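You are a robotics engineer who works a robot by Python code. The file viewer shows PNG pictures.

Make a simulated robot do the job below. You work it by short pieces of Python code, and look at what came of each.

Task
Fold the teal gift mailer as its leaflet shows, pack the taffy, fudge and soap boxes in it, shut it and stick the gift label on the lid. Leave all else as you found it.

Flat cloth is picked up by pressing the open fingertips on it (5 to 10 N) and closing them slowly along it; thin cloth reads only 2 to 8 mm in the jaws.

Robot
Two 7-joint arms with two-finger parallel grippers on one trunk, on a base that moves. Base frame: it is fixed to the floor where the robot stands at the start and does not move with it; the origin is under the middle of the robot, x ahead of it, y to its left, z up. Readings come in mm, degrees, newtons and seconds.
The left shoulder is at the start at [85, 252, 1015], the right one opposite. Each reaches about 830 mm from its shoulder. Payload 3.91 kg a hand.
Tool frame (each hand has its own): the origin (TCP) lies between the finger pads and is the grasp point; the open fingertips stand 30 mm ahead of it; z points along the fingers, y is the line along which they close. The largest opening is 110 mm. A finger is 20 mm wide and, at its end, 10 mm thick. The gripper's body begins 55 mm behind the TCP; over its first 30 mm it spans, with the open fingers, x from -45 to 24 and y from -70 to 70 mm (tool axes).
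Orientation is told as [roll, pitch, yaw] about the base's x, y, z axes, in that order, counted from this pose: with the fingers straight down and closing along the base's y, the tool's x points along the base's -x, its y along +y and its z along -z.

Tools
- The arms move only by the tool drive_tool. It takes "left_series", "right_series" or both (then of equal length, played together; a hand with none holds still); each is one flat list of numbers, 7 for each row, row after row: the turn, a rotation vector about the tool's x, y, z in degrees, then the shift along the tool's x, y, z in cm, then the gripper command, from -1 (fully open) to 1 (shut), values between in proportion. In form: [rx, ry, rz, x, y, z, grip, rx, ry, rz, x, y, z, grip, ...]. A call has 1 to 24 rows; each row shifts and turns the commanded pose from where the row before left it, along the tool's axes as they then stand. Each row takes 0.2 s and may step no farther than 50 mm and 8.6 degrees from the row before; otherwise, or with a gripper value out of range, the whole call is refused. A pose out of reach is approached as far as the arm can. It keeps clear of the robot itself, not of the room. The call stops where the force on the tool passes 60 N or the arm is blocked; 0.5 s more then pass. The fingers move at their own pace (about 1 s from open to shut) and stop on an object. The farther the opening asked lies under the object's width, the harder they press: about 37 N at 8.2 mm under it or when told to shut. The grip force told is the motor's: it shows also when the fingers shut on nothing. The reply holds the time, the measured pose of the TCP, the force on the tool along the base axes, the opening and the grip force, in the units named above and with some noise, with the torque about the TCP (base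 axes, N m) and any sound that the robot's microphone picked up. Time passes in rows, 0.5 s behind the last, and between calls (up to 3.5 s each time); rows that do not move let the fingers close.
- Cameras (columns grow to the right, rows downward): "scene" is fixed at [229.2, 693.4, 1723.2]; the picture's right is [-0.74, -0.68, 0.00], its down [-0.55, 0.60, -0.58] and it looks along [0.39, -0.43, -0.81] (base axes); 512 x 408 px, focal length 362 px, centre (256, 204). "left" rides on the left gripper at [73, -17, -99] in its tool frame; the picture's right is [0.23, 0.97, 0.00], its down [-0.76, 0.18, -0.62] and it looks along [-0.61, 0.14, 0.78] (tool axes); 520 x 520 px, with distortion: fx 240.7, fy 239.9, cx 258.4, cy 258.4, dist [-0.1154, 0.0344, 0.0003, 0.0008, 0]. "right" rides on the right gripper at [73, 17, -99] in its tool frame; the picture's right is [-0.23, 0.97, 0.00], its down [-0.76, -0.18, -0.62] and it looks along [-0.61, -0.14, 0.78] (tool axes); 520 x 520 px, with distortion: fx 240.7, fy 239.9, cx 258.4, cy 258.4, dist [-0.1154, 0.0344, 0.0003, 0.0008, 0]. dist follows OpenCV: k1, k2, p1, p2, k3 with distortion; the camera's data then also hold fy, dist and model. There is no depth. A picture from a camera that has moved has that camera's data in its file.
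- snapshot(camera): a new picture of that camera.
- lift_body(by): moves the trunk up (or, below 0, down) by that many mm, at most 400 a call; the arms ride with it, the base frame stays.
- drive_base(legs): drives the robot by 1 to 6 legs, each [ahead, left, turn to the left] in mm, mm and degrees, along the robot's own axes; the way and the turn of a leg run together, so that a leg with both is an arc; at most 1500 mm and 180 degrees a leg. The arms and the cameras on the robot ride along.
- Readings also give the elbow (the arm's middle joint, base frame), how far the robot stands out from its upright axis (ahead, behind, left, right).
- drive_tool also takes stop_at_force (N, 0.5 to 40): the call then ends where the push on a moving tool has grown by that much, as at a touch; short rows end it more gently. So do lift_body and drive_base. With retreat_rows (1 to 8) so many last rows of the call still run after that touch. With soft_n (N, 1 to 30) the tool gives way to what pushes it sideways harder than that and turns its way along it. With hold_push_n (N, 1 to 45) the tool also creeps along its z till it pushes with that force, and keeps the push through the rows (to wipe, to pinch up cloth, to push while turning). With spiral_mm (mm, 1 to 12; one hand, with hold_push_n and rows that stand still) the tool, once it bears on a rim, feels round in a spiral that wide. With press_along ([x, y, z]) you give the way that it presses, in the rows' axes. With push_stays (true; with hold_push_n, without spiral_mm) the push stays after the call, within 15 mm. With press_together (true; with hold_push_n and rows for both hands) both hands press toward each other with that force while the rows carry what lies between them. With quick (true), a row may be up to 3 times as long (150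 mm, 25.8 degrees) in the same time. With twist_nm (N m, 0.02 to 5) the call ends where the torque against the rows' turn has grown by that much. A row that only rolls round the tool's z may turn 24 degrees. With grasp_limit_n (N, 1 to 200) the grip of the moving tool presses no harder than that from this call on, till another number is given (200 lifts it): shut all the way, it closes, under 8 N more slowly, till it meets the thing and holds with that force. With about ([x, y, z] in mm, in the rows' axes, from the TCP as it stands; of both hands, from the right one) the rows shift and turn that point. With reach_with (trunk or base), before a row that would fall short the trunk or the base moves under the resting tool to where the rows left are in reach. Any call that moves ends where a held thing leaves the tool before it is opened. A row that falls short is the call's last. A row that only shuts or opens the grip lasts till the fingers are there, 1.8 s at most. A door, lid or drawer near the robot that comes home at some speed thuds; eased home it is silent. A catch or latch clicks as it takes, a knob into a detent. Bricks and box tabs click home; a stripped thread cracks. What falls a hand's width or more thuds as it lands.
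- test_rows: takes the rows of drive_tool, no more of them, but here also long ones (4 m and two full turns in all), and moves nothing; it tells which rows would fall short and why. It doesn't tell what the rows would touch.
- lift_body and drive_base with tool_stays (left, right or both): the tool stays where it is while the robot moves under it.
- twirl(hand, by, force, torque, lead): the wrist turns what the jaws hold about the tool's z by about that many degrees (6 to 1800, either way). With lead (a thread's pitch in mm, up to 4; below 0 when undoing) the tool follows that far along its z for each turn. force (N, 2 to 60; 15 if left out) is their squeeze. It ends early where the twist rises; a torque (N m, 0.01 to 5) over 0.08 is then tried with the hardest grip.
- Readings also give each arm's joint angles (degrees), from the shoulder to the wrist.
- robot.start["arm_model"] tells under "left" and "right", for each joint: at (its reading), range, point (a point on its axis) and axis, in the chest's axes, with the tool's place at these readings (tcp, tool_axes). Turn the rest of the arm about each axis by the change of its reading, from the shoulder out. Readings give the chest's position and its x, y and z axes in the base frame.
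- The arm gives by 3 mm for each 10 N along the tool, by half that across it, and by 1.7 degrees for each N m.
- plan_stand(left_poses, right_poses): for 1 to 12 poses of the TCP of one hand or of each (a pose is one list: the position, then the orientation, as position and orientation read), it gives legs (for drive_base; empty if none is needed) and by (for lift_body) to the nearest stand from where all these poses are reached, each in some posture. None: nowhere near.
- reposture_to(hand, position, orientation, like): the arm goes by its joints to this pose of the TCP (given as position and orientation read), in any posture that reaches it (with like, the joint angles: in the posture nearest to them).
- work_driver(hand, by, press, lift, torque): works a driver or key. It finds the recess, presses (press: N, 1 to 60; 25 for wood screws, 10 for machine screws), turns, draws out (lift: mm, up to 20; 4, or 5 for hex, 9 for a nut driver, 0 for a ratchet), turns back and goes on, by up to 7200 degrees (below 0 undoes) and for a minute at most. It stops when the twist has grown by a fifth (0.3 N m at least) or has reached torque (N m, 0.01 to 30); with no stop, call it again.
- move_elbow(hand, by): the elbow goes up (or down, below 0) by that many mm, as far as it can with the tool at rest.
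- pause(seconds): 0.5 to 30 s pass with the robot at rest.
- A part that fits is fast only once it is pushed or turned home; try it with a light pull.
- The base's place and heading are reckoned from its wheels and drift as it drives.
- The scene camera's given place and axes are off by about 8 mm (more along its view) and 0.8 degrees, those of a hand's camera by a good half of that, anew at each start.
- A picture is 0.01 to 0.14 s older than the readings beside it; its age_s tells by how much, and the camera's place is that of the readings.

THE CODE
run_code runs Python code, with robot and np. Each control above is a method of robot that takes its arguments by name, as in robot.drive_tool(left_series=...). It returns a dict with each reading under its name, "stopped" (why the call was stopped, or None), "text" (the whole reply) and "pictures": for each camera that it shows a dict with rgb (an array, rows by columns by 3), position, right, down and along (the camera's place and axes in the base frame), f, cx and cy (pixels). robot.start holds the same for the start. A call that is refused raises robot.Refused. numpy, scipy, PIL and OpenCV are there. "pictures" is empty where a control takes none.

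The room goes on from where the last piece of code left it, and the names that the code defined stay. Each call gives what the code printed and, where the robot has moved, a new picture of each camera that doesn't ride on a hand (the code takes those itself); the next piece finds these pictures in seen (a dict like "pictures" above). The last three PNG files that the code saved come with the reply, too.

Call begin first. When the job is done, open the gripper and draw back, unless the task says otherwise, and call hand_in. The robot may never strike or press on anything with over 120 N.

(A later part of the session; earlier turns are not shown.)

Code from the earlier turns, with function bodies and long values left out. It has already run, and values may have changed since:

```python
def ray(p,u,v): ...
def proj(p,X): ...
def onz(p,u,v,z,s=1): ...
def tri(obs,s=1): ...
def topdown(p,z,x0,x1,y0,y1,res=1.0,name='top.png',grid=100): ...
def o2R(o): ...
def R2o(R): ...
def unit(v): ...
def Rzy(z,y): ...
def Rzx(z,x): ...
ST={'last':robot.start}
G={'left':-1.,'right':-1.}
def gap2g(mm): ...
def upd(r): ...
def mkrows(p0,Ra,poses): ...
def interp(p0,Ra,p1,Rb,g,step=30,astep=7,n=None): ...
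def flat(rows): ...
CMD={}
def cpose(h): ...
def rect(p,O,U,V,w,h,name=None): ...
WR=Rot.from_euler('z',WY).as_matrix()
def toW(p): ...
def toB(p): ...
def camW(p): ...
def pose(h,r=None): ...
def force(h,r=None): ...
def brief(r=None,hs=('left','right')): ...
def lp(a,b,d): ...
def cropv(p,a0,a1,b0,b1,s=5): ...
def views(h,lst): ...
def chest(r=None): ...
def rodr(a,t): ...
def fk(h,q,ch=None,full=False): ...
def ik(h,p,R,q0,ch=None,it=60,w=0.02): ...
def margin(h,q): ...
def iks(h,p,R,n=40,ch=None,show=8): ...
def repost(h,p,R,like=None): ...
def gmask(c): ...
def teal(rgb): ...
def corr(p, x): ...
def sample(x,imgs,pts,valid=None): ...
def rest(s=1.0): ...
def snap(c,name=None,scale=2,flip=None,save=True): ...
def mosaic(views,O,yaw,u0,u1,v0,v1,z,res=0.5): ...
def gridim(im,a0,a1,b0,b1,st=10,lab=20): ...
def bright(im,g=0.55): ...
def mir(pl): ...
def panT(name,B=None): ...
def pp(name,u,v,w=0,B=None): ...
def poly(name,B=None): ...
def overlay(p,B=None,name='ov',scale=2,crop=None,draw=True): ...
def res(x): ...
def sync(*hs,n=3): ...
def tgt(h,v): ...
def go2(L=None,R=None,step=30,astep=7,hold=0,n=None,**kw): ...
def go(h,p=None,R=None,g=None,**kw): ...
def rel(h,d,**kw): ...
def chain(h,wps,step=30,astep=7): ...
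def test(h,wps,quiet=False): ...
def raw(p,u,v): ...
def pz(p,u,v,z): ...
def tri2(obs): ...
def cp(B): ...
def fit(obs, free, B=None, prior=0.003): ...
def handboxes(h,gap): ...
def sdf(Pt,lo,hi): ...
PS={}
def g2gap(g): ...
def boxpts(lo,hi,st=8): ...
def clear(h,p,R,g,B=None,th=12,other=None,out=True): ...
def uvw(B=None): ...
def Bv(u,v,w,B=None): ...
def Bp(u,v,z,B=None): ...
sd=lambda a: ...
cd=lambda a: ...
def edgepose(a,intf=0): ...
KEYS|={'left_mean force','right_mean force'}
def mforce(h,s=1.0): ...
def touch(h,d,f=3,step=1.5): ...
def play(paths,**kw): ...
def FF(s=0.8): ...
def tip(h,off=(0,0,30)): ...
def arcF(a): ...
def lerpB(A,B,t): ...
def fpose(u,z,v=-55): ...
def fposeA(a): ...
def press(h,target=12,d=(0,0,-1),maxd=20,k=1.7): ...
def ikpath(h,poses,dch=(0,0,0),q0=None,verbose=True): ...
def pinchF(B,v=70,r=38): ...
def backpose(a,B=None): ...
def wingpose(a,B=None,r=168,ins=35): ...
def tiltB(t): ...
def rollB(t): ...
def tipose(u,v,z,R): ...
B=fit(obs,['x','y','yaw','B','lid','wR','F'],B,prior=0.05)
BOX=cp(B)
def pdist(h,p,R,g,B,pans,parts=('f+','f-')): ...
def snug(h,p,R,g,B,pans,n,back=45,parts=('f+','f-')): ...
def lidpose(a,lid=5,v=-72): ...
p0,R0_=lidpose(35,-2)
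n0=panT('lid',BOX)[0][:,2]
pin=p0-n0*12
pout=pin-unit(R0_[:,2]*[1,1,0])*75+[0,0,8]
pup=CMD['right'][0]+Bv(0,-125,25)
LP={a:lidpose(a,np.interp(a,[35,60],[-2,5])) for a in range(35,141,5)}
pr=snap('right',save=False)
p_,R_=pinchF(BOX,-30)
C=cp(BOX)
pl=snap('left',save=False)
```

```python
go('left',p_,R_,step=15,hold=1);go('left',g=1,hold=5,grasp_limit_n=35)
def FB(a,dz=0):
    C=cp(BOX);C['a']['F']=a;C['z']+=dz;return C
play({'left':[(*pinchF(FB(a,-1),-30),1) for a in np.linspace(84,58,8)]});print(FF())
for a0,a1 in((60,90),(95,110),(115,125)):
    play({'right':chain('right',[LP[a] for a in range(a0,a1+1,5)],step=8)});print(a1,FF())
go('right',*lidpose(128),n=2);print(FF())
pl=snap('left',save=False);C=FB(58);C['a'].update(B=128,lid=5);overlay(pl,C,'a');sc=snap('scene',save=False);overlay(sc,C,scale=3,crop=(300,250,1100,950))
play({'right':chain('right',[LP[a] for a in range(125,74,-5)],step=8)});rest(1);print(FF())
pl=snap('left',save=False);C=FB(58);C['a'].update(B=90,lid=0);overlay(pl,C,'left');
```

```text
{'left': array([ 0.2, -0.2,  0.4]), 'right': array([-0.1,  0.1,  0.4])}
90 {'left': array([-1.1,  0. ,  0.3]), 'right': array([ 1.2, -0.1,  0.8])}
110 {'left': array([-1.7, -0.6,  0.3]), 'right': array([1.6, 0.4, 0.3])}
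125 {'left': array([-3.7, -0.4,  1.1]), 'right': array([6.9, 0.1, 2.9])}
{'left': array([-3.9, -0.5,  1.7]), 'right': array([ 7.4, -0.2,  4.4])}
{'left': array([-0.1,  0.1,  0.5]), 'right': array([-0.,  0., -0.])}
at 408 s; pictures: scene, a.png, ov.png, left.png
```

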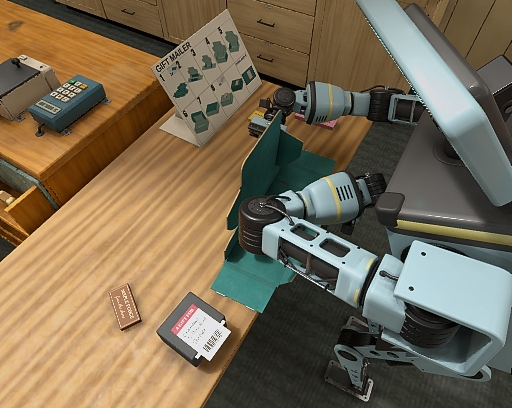

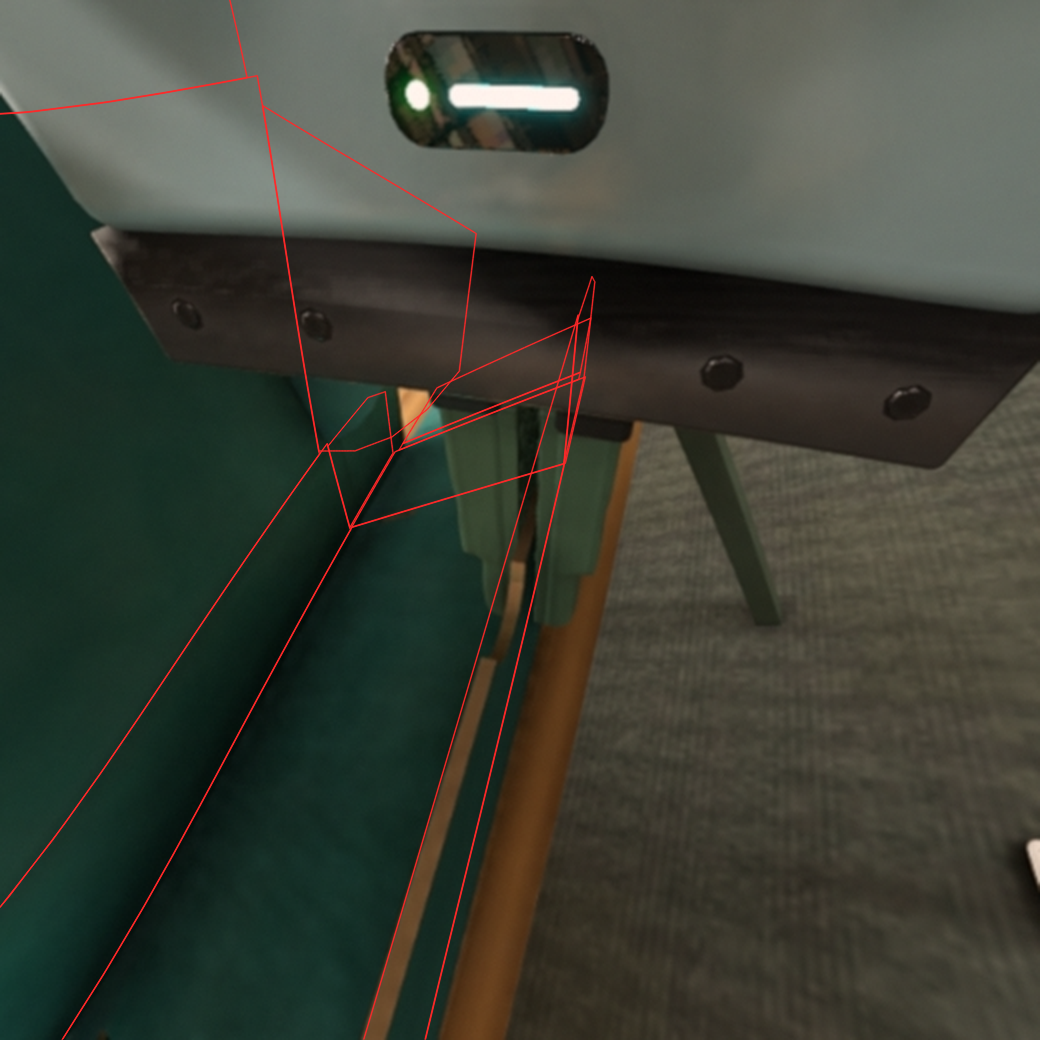

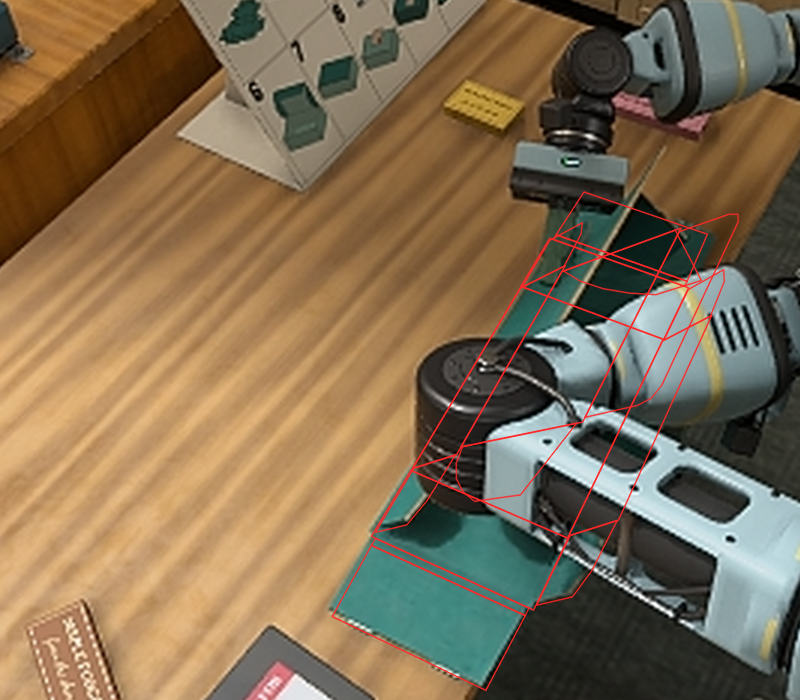

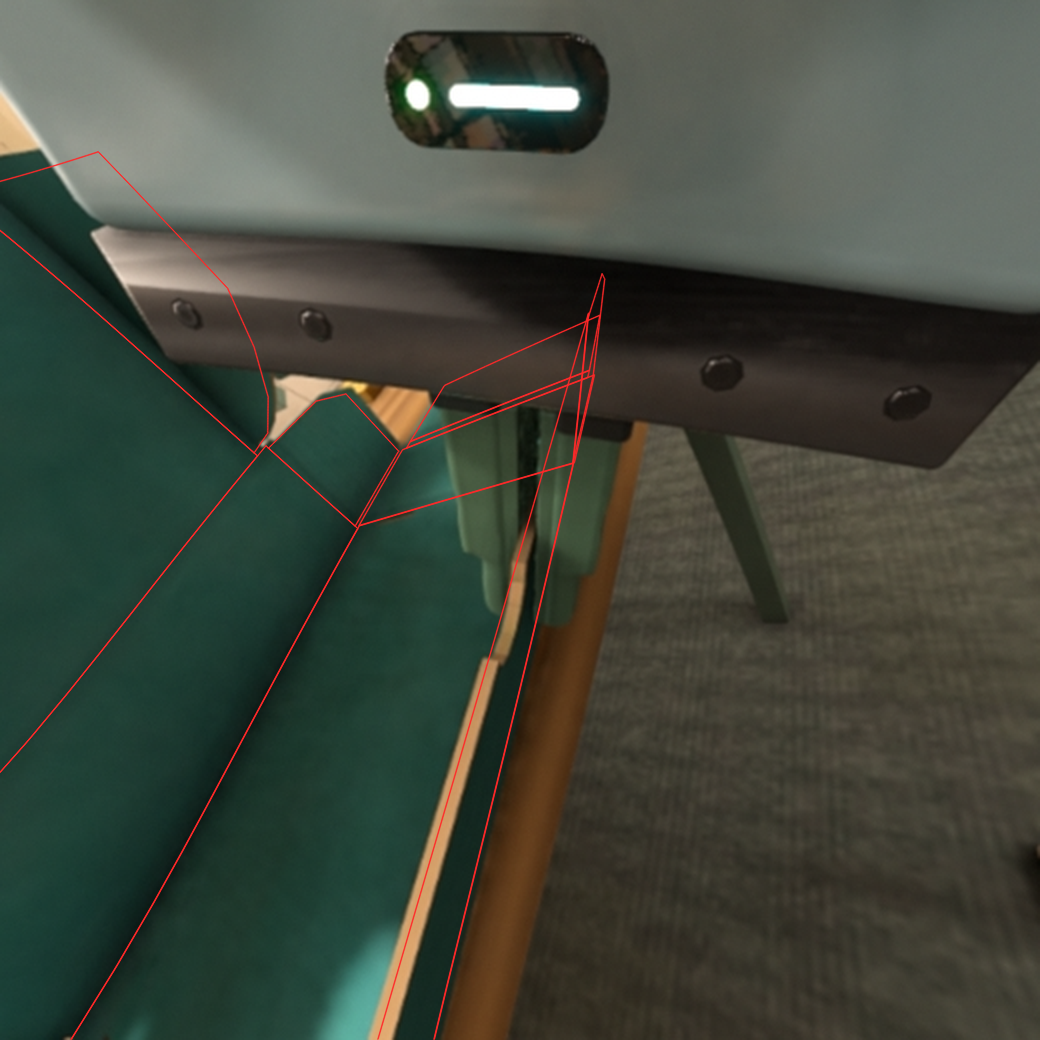

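```python
BOX['a'].update(B=90,lid=0)
rel('right',Bv(15,-110,0),step=20)
play({'left':[(*pinchF(FB(a,-1),-30),1) for a in np.linspace(58,90,8)]});print(FF())
go('left',g=gap2g(30),hold=3,grasp_limit_n=200);rel('left',[0,0,70],step=20)
go('left',[-10,200,990],o2R([-20,-10,-40]),-1)
go('right',Bp(20,-290,190),o2R([35,0,30]),-1,hold=2)
pl=snap('left',save=False);overlay(pl,None,'left');pr=snap('right',save=False);overlay(pr,None,'right');sc=snap('scene',save=False);overlay(sc,None,scale=3,crop=(300,250,1100,950));brief()
```

```text
{'left': array([0.3, 0.1, 0.5]), 'right': array([-0.4, -0. , -0.1])}
L p [ -9.  200.2 991.2] o [-19.8 -10.1 -40.1] F [-0.5 -0.1 -0.1] gap 109.9 gf 0.0 q [102  53 -71 136  99 -81  39]
R p [ 134.5 -224.5  989.5] o [35.  -0.1 30.2] F [ 0.7 -0.6 -1.1] gap 110.1 gf 0.1 q [  86   52  -47   92  109 -105   11]
at 421 s; pictures: scene, left.png, right.png, ov.png
```

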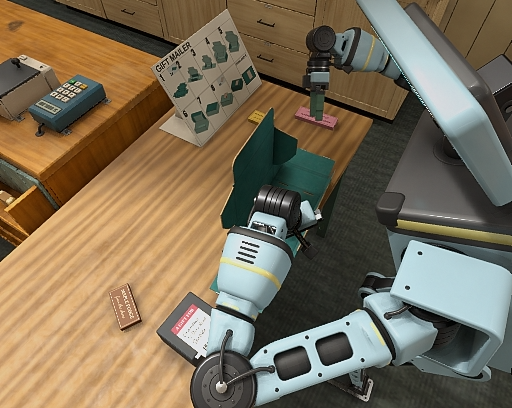

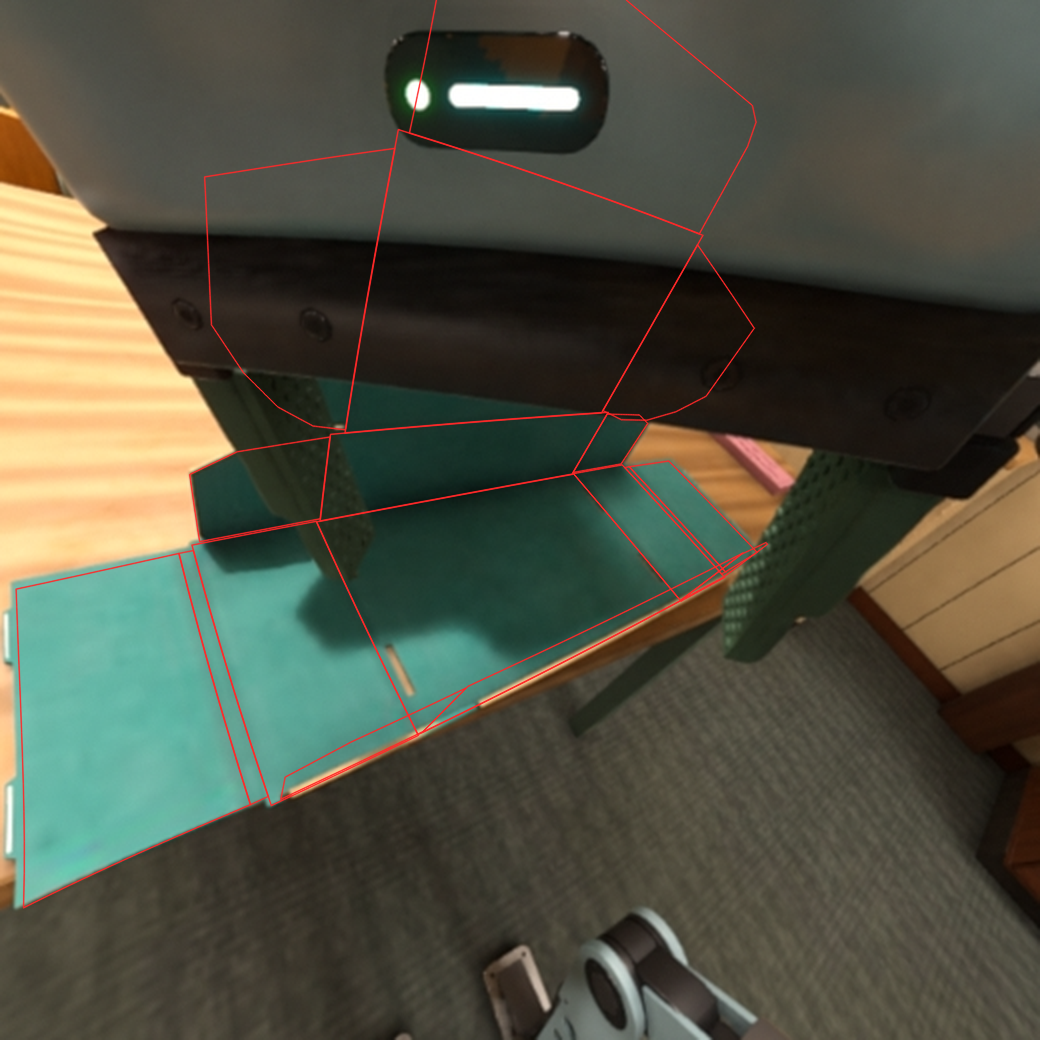

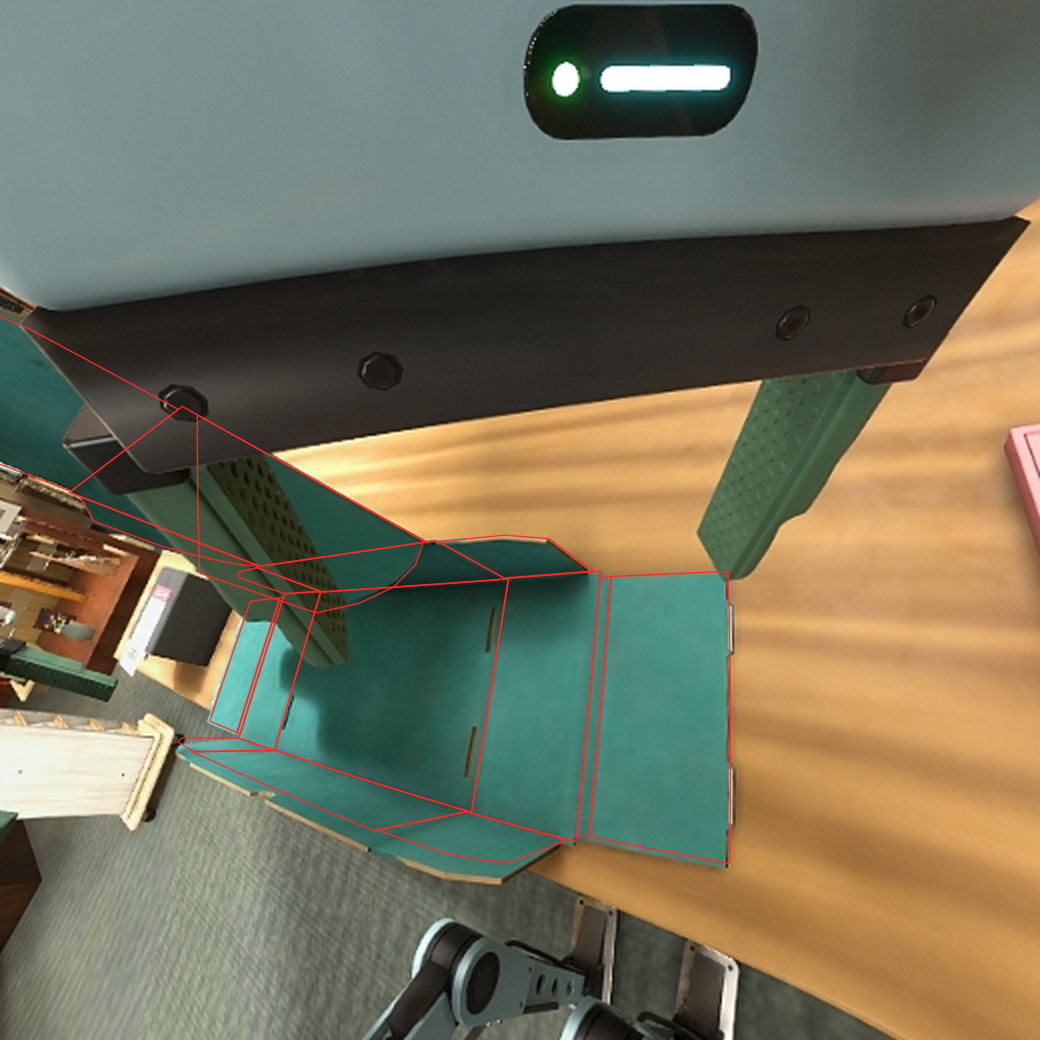

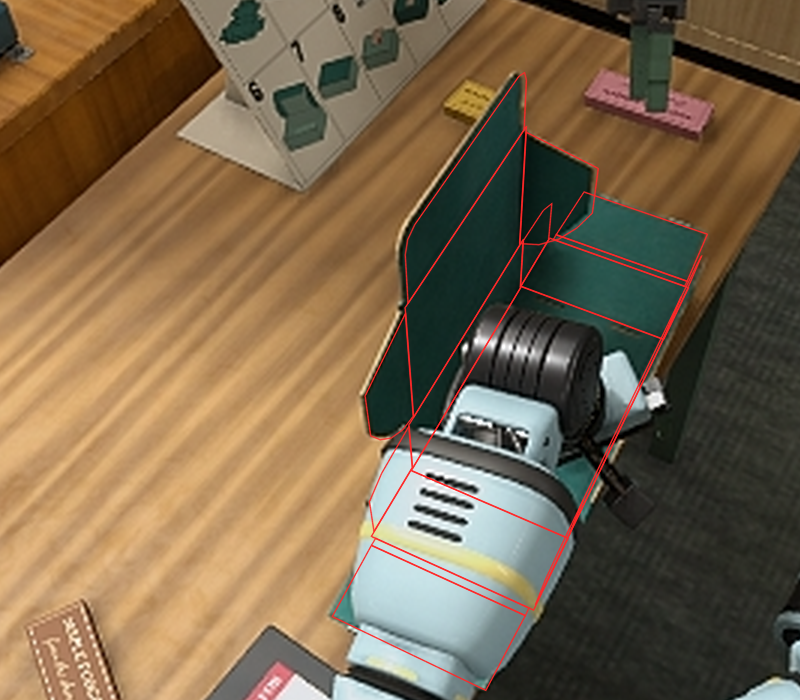

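```python
obs=[(pr,'IR',75.5,-291,727,573),(pr,'IR',-75.5,-291,727,867),(pr,'floor',60,-122,494,608),(pr,'floor',27,-122,488,653),(pr,'floor',-27,-122,474,727),(pr,'floor',-60,-122,467,777),(pr,'F',-160.5,-126,370,849,0),(pr,'eFR',-142,-202.5,501,881,0),(pr,'eBR',142,-202.5,549,539,0),
(pl,'IL',75.5,291,11,584),(pl,'IL',-75.5,291,15,908),(pl,'floor',-27,122,389,646),(pl,'floor',-60,122,411,695),(pl,'F',-160.5,126,480,705,0),(pl,'eBL',142,202.5,190,474,0)]
BOX=fit(obs,['x','y','yaw','B','F'],BOX,prior=0.05)
def holder(v0,u0=12,gap=100):
    R=o2R([0,0,BOX['yaw']]);return Bp(u0,v0,33),R,gap2g(gap)
def wingpinch(w,s=-1,tilt=40,d=36,u=258,B=None,camup=False):
    C=cp(B or BOX);n='wR' if s<0 else 'wL';C['a'][n]=w;R,t=panT(n,C)
    z=-R[:,1]*s*cd(tilt)-R[:,0]*sd(tilt);Rt=Rzx(z,R[:,0] if camup else -R[:,0])
    return pp(n,u,s*(117+d),0,C)-z*30,Rt
HL=holder(55)
clear('left',*HL)
for w in(81,40,0,-25):
    C=cp(BOX);C['a']['wR']=w;clear('right',*wingpinch(w),gap2g(30),C,other=HL)
p,R=wingpinch(81);test('right',[(p-R[:,2]*60+[0,-100,0],R),(p-R[:,2]*60,R)]+[wingpinch(w) for w in(81,40,0,-25)])
RF=Rzy(Bv(sd(30),0,-cd(30)),Bv(-1,0,0))
def fposeA(a): return Bp(-82-61.5*cd(a)-1.5*sd(a),-78,1.5+61.5*sd(a)-1.5*cd(a))-RF@np.array([0,-10,30])
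for a in(70,100,128):
    clear('right',fposeA(a),RF,1,FB(a),other=HL)
test('right',[(fposeA(65)+[0,-30,80],RF)]+[(fposeA(a),RF) for a in(65,100,128)]);test('left',[(HL[0]+[0,0,100],HL[1]),HL[:2]])
```

```text
{'x': 90.4, 'y': 63.7, 'yaw': 4.5, 'B': 89.4, 'F': 77.6} res [ 0.2 -0.2  0.2 -0.3 -0.7  0.3 -0.1  1.2 -0.7  0.1 -0.   0.2  0.  -0.4 -1.3 -0.2  0.3 -0.4 -1.5 -1.5 -1.3  0.   1.4 -1.1  0.7 -0.4  2.8 -0.8  0.8
  0.4]
l {'f+/floor': 0.0, 'f-/floor': 0.0, 'f+/table': 3.0, 'f-/table': 3.0}
r {}
r {}
r {}
r {}
right right hand would fall short: row 1, 2, 3 (row 1: joint 4 at its end (1 is at the shoulder); short by 14.0 mm and 9.0 degrees; another posture of the arm reaches the last pose; with reach_with the robot looks for a place from which the rows are in reach)
r {'f+/F': 9.9, 'f-/F': 0.2}
r {'f+/F': 7.7, 'f-/F': 0.3}
r {'f+/F': 4.0, 'f-/F': 0.3}
right right hand would fall short: row 1, 2, 3 (row 1: joint 4 at its end (1 is at the shoulder); short by 66.0 mm and 24.0 degrees; another posture of the arm reaches the last pose; with reach_with the robot looks for a place from which the rows are in reach)
left every row is in reach
at 421 s; pictures: scene
```

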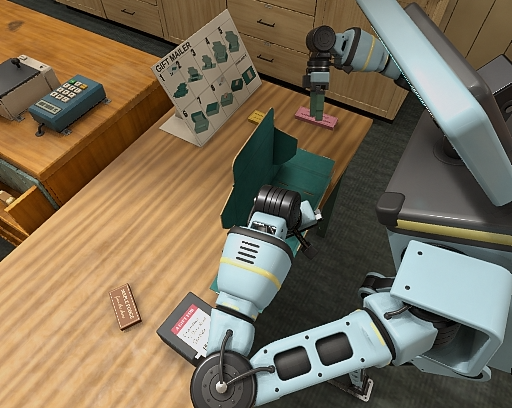

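```python
r=upd(robot.drive_base(legs=[[-80,0,0]]));print(r['robot x, y, heading'],chest()[0]);sync()
ok1=test('right',[(fposeA(65)+[0,-30,80],RF)]+[(fposeA(a),RF) for a in(65,100,128)])
p,R=wingpinch(81);ok2=test('right',[(p-R[:,2]*60+[0,-100,0],R),(p-R[:,2]*60,R)]+[wingpinch(w) for w in(81,40,0,-25)])
play({'left':chain('left',[(HL[0]+[-10,0,110],HL[1],HL[2]),(HL[0]+[0,0,60],)])});go('left',HL[0],step=12);print(press('left',16))
pl=snap('left',save=False);overlay(pl,None,'left');
```

```text
[91.0, 78.6, 12.4] [-381.4   57.4 1158.8]
right every row is in reach
right every row is in reach
(np.float64(15.639999999999999), 6.131764705882354)
at 431 s; pictures: scene, left.png
```

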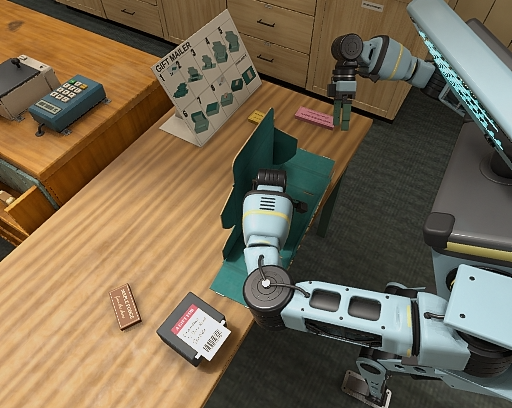

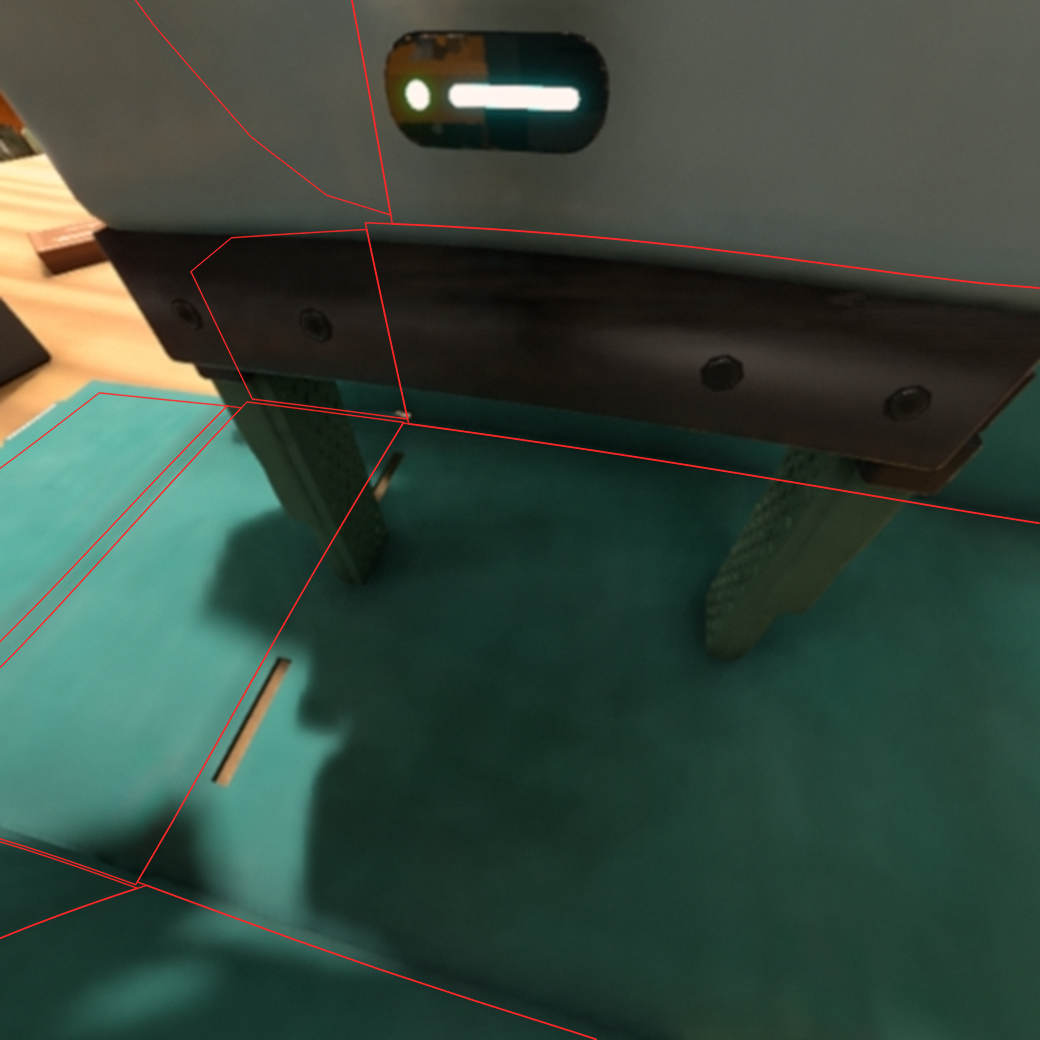

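```python
BOX=fit([(pl,'floor',-27,122,284,659),(pl,'floor',-60,122,220,782),(pl,'floor',60,122,398,454),(pl,'IL',75.5,291,92,381)],['x','y'],BOX)
p,R=wingpinch(81)
play({'right':chain('right',[(p-R[:,2]*70+[0,-70,0],R,gap2g(44)),(p-R[:,2]*60,R)])});rest(0.5)
pr=snap('right',save=False);overlay(pr,None,'right');brief()
```

```text
{'x': 91.9, 'y': 63.9} res [ 0.8 -0.6  0.8  1.2  0.3 -0.6 -3.8 -3.9]
L p [ 97.  121.  832.1] o [0.  0.  4.4] F [-2.7  4.6 14.8] gap 99.9 gf 0.1 q [100  18 -89  84  75 -84  70]
R p [  83.1  -70.4 1035.9] o [  0.  -49.6  13.7] F [ 0.4 -0.2  0.2] gap 43.4 gf 0.1 q [ 87  39 -57 131  36 -93  59]
at 435 s; pictures: scene, right.png
```

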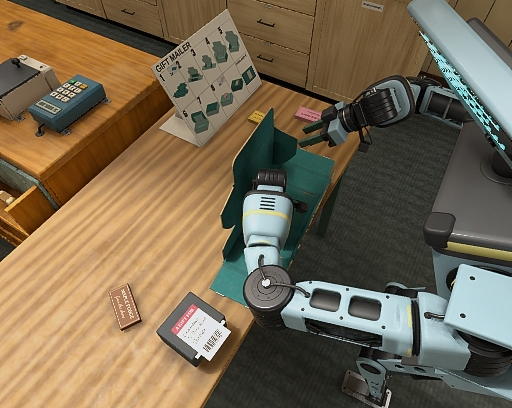

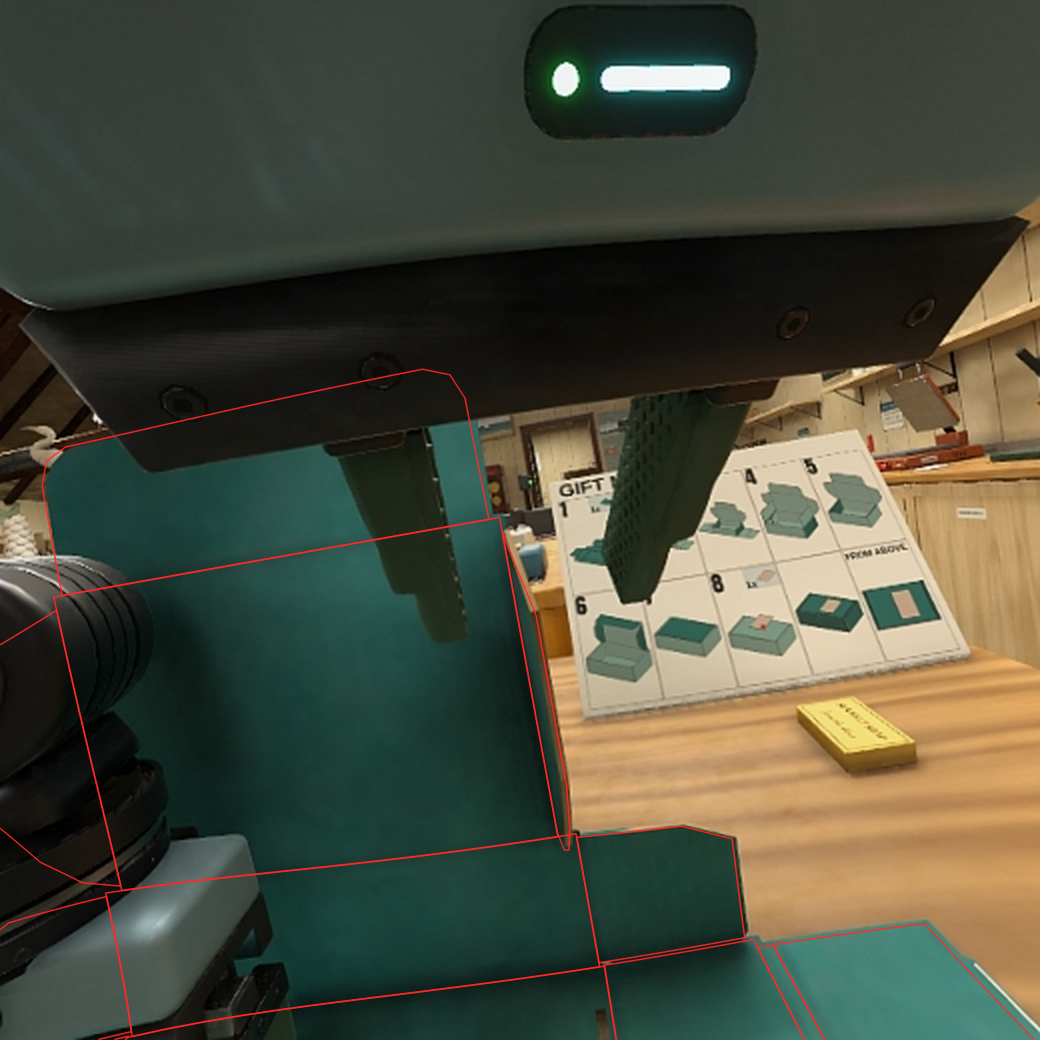

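```python
def MM(h,n=6):
    m=[];f=[]
    for i in range(n):
        r=rest(0.5);m.append(r[h+'_moment']);f.append(r[h+'_mean force'])
    return uvw().T@WR.T@np.mean(f,0),uvw().T@WR.T@np.mean(m,0)*1000
go('right',p,R,step=15,hold=1);go('right',g=1,hold=5,grasp_limit_n=25);print(MM('right',3))
for w0,w1 in((81,40),(40,0),(0,-18)):
    play({'right':[(*wingpinch(w),1) for w in np.linspace(w0,w1,8)[1:]]});print(w1,MM('right',3))
play({'right':[(*wingpinch(w),1) for w in np.linspace(-18,8,6)[1:]]});print(MM('right',3))
go('right',g=gap2g(50),hold=4,grasp_limit_n=200);p,R=CMD['right'];go('right',p-R[:,2]*60,step=15,hold=2)
pr=snap('right',save=False);BOX['a']['wR']=8;overlay(pr,None,'right');
```

```text
(array([-0.4, -3.1,  0.2]), array([   4.5,   85.6, -186.7]))
40 (array([-0.4, -3.4,  0.1]), array([ -40. ,   29.2, -153.3]))
0 (array([ 0.1, -0.7,  0.5]), array([  6. ,   8.6, -13.3]))
-18 (array([-0.4, -2.5,  0.4]), array([241.3,  99. ,  20. ]))
(array([ 0.3, -1.7,  0.9]), array([-17.6, -71.3,   3.3]))
at 456 s; pictures: scene, right.png
```

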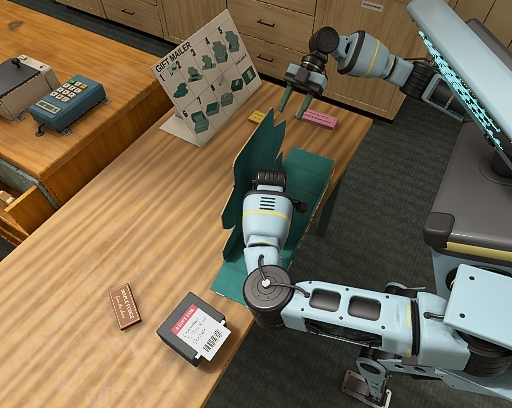

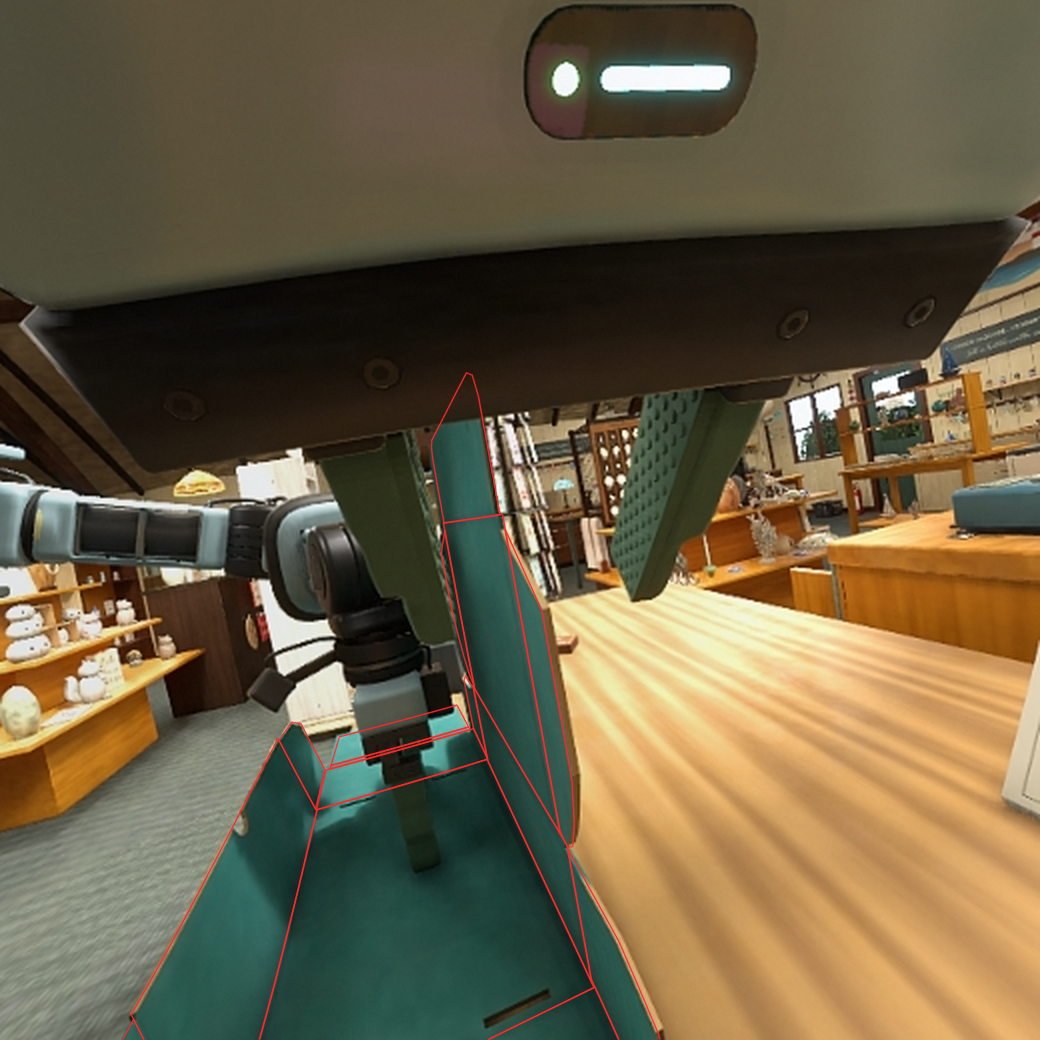

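```python
p,R=wingpinch(6);go('right',p,R,step=15,hold=1);go('right',g=1,hold=5,grasp_limit_n=25)
play({'right':[(*wingpinch(w),1) for w in list(np.linspace(6,-25,7)[1:])+[-25,-25]+list(np.linspace(-25,0,6)[1:])]})
go('right',g=gap2g(50),hold=4,grasp_limit_n=200);p,R=CMD['right'];go('right',p-R[:,2]*60,step=15,hold=2)
pr=snap('right',save=False);BOX['a']['wR']=0;overlay(pr,None,'a')
path=chain('right',[([20,-180,1000],RF,1),(fposeA(62)+[-10,-30,70],RF),(fposeA(62),RF)])
for p,R,g in path[::3]: 
    c=clear('right',p,R,g,other=(*CMD['left'],G['left']),out=False)
    if c: print(c)
play({'right':path})
play({'right':[(fposeA(a),RF,1) for a in list(np.arange(68,128,5))+[128,128]]});print(FF())
play({'right':[(fposeA(a),RF,1) for a in np.arange(123,75,-5)]});rel('right',Bv(-5,-15,25),hold=4)
pr=snap('right',save=False);BOX['a']['F']=90;overlay(pr,None,'right');
```

```text
>> right hand out of reach, approached as far as the arm can row 6 (row 6: the arm is stretched; short by 4.0 mm and 3.0 degrees)
!! 
  >> right hand out of reach, approached as far as the arm can row 1 (row 1: the arm is stretched; short by 11.0 mm and 0.0 degrees)
!! 
{'f+/wR': -4.8, 'f-/wR': -6.0}
  >> the left wrist leant on something, up to 34 N 
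  >> stops so far 1, the hardest at 64 N
!! stopped in row 16 (right hand): the force on the tool passed its limit at 64 N (the readings are fro
Traceback (most recent call last):
  File "code63", line 11, in <module>
    play({'right':[(fposeA(a),RF,1) for a in list(np.arange(68,128,5))+[128,128]]});print(FF())
    ~~~~^^^^^^^^^^^^^^^^^^^^^^^^^^^^^^^^^^^^^^^^^^^^^^^^^^^^^^^^^^^^^^^^^^^^^^^^^^^
  File "code27", line 7, in play
    r=upd(robot.drive_tool(**a,**kw))
          ~~~~~~~~~~~~~~~~^^^^^^^^^^
Refused: row 1 steps farther than a row can; nothing moved
at 472 s; hardest force stop 64 N; pictures: scene, a.png
```

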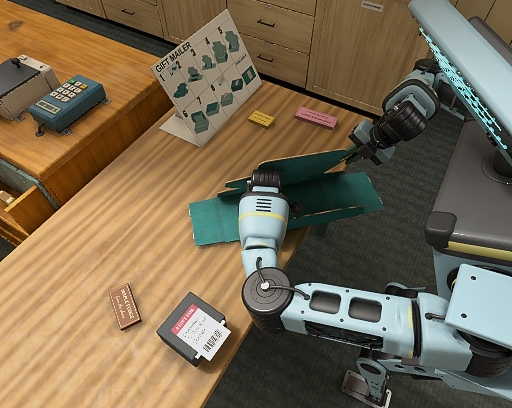

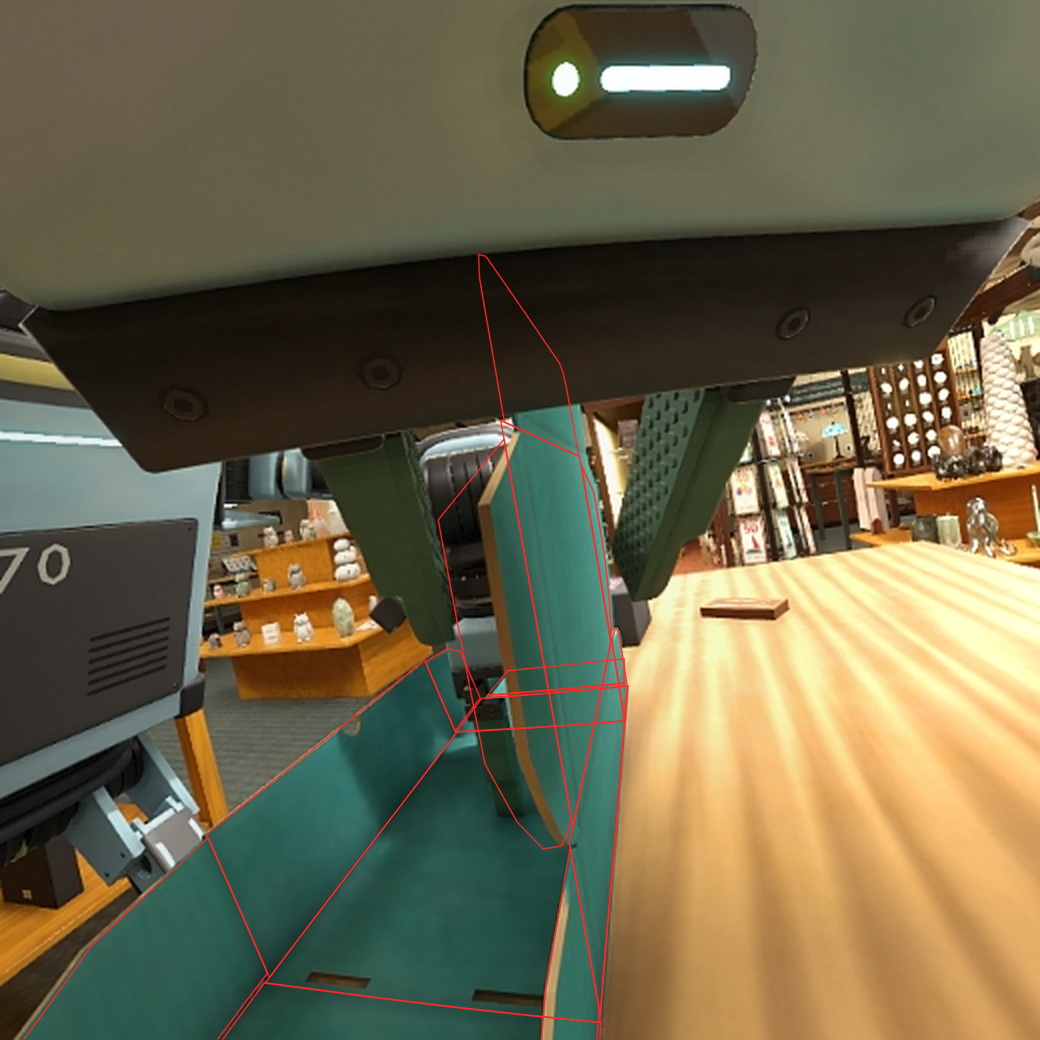

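```python
class Halt(Exception): pass
def play(paths,ok=False,**kw):
    n=max(len(v) for v in paths.values())
    paths={h:list(v)+[v[-1]]*(n-len(v)) for h,v in paths.items()}
    for i in range(0,n,24):
        a={h+'_series':flat(mkrows(*CMD[h],v[i:i+24])) for h,v in paths.items()}
        r=upd(robot.drive_tool(**a,**kw))
        for h,v in paths.items():
            e=v[min(i+23,n-1)];G[h]=e[2];CMD[h]=(e[0],e[1])
        for k in r:
            if k not in KEYS and 'joints allow' not in k and not k.startswith('stop'): print('  >>',k,r[k])
        if r['stopped'] or 'short' in r['text']:
            print('!!',(r['stopped'] or '')[:140]);ST['stop']=r;sync(n=2)
            if ok: return r
            brief();raise Halt()
    if any(k in kw for k in('hold_push_n','soft_n')) and not kw.get('push_stays'): sync(*paths,n=1)
    return r
def touch(h,d,f=3,step=1.5):
    ST['stop']=None;r=rel(h,d,step=step,stop_at_force=f,ok=True);return ST['stop'] is not None
print(ST['stop']['text']);print(FF());brief()
pr=snap('right');pl=snap('left');sc=snap('scene',scale=3,save=False);overlay(sc,None,scale=3,crop=(400,250,1400,950),draw=False);
```

```text
time_s: 471.1
left_position: [596.5, 257.8, 836.0]
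left_orientation: [-1.1, -0.6, 14.7]
left_contact_force: [1.7, 1.5, 11.9]
left_moment: [-0.74, -0.07, -0.27]
left_finger_gap: 100.0
left_grip_force: 0.9
left_joint angles: [99.8, 19.1, -88.8, 82.4, 75.7, -83.1, 66.4]
left_elbow: [383.4, 482.5, 1063.1]
right_position: [511.6, -1.4, 982.3]
right_orientation: [-30.6, -1.7, 100.9]
right_contact_force: [2.5, 0.7, 15.4]
right_moment: [0.31, 0.29, -0.55]
right_finger_gap: 10.3
right_grip_force: 36.8
right_joint angles: [95.2, 45.8, -70.4, 144.6, 54.1, -104.2, -0.3]
right_elbow: [482.3, -320.2, 1076.2]
right joints allow a turn about the tool's z of: [0.0, 0.0]
the left wrist leant on something, up to 34 N
trunk travel left (down, up): [-412.0, 102.0]
robot x, y, heading: [90.9, 78.9, 12.5]
stands out: [583.0, 286.0, 398.0, 542.0]
chest position: [129.4, 87.7, 1160.0]
chest axes: [[0.8826, 0.1915, -0.4293], [-0.2124, 0.9772, -0.0006], [0.4194, 0.0917, 0.9032]]
stops so far: 1, the hardest at 64 N
stopped in row 16 (right hand): the force on the tool passed its limit at 64 N (the readings are from after the stop); the commanded pose is now the measured one
{'left': array([ 1.8,  1.3, 11.6]), 'right': array([ 2.4, -1.2, 14.4])}
L p [110.9 128.1 834.8] o [-1.3 -1.2  3.6] F [ 2.6  1.7 12.3] gap 100.1 gf 2.0 q [100  19 -89  83  75 -83  68]
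R p [ -28.6 -106.8  982.5] o [-30.9  -1.3  89.7] F [ 1.6 -1.2 13.7] gap 9.3 gf 37.3 q [  95   46  -71  145   54 -104   -1]
at 473 s; pictures: scene, right.png, left.png, ov.png
```

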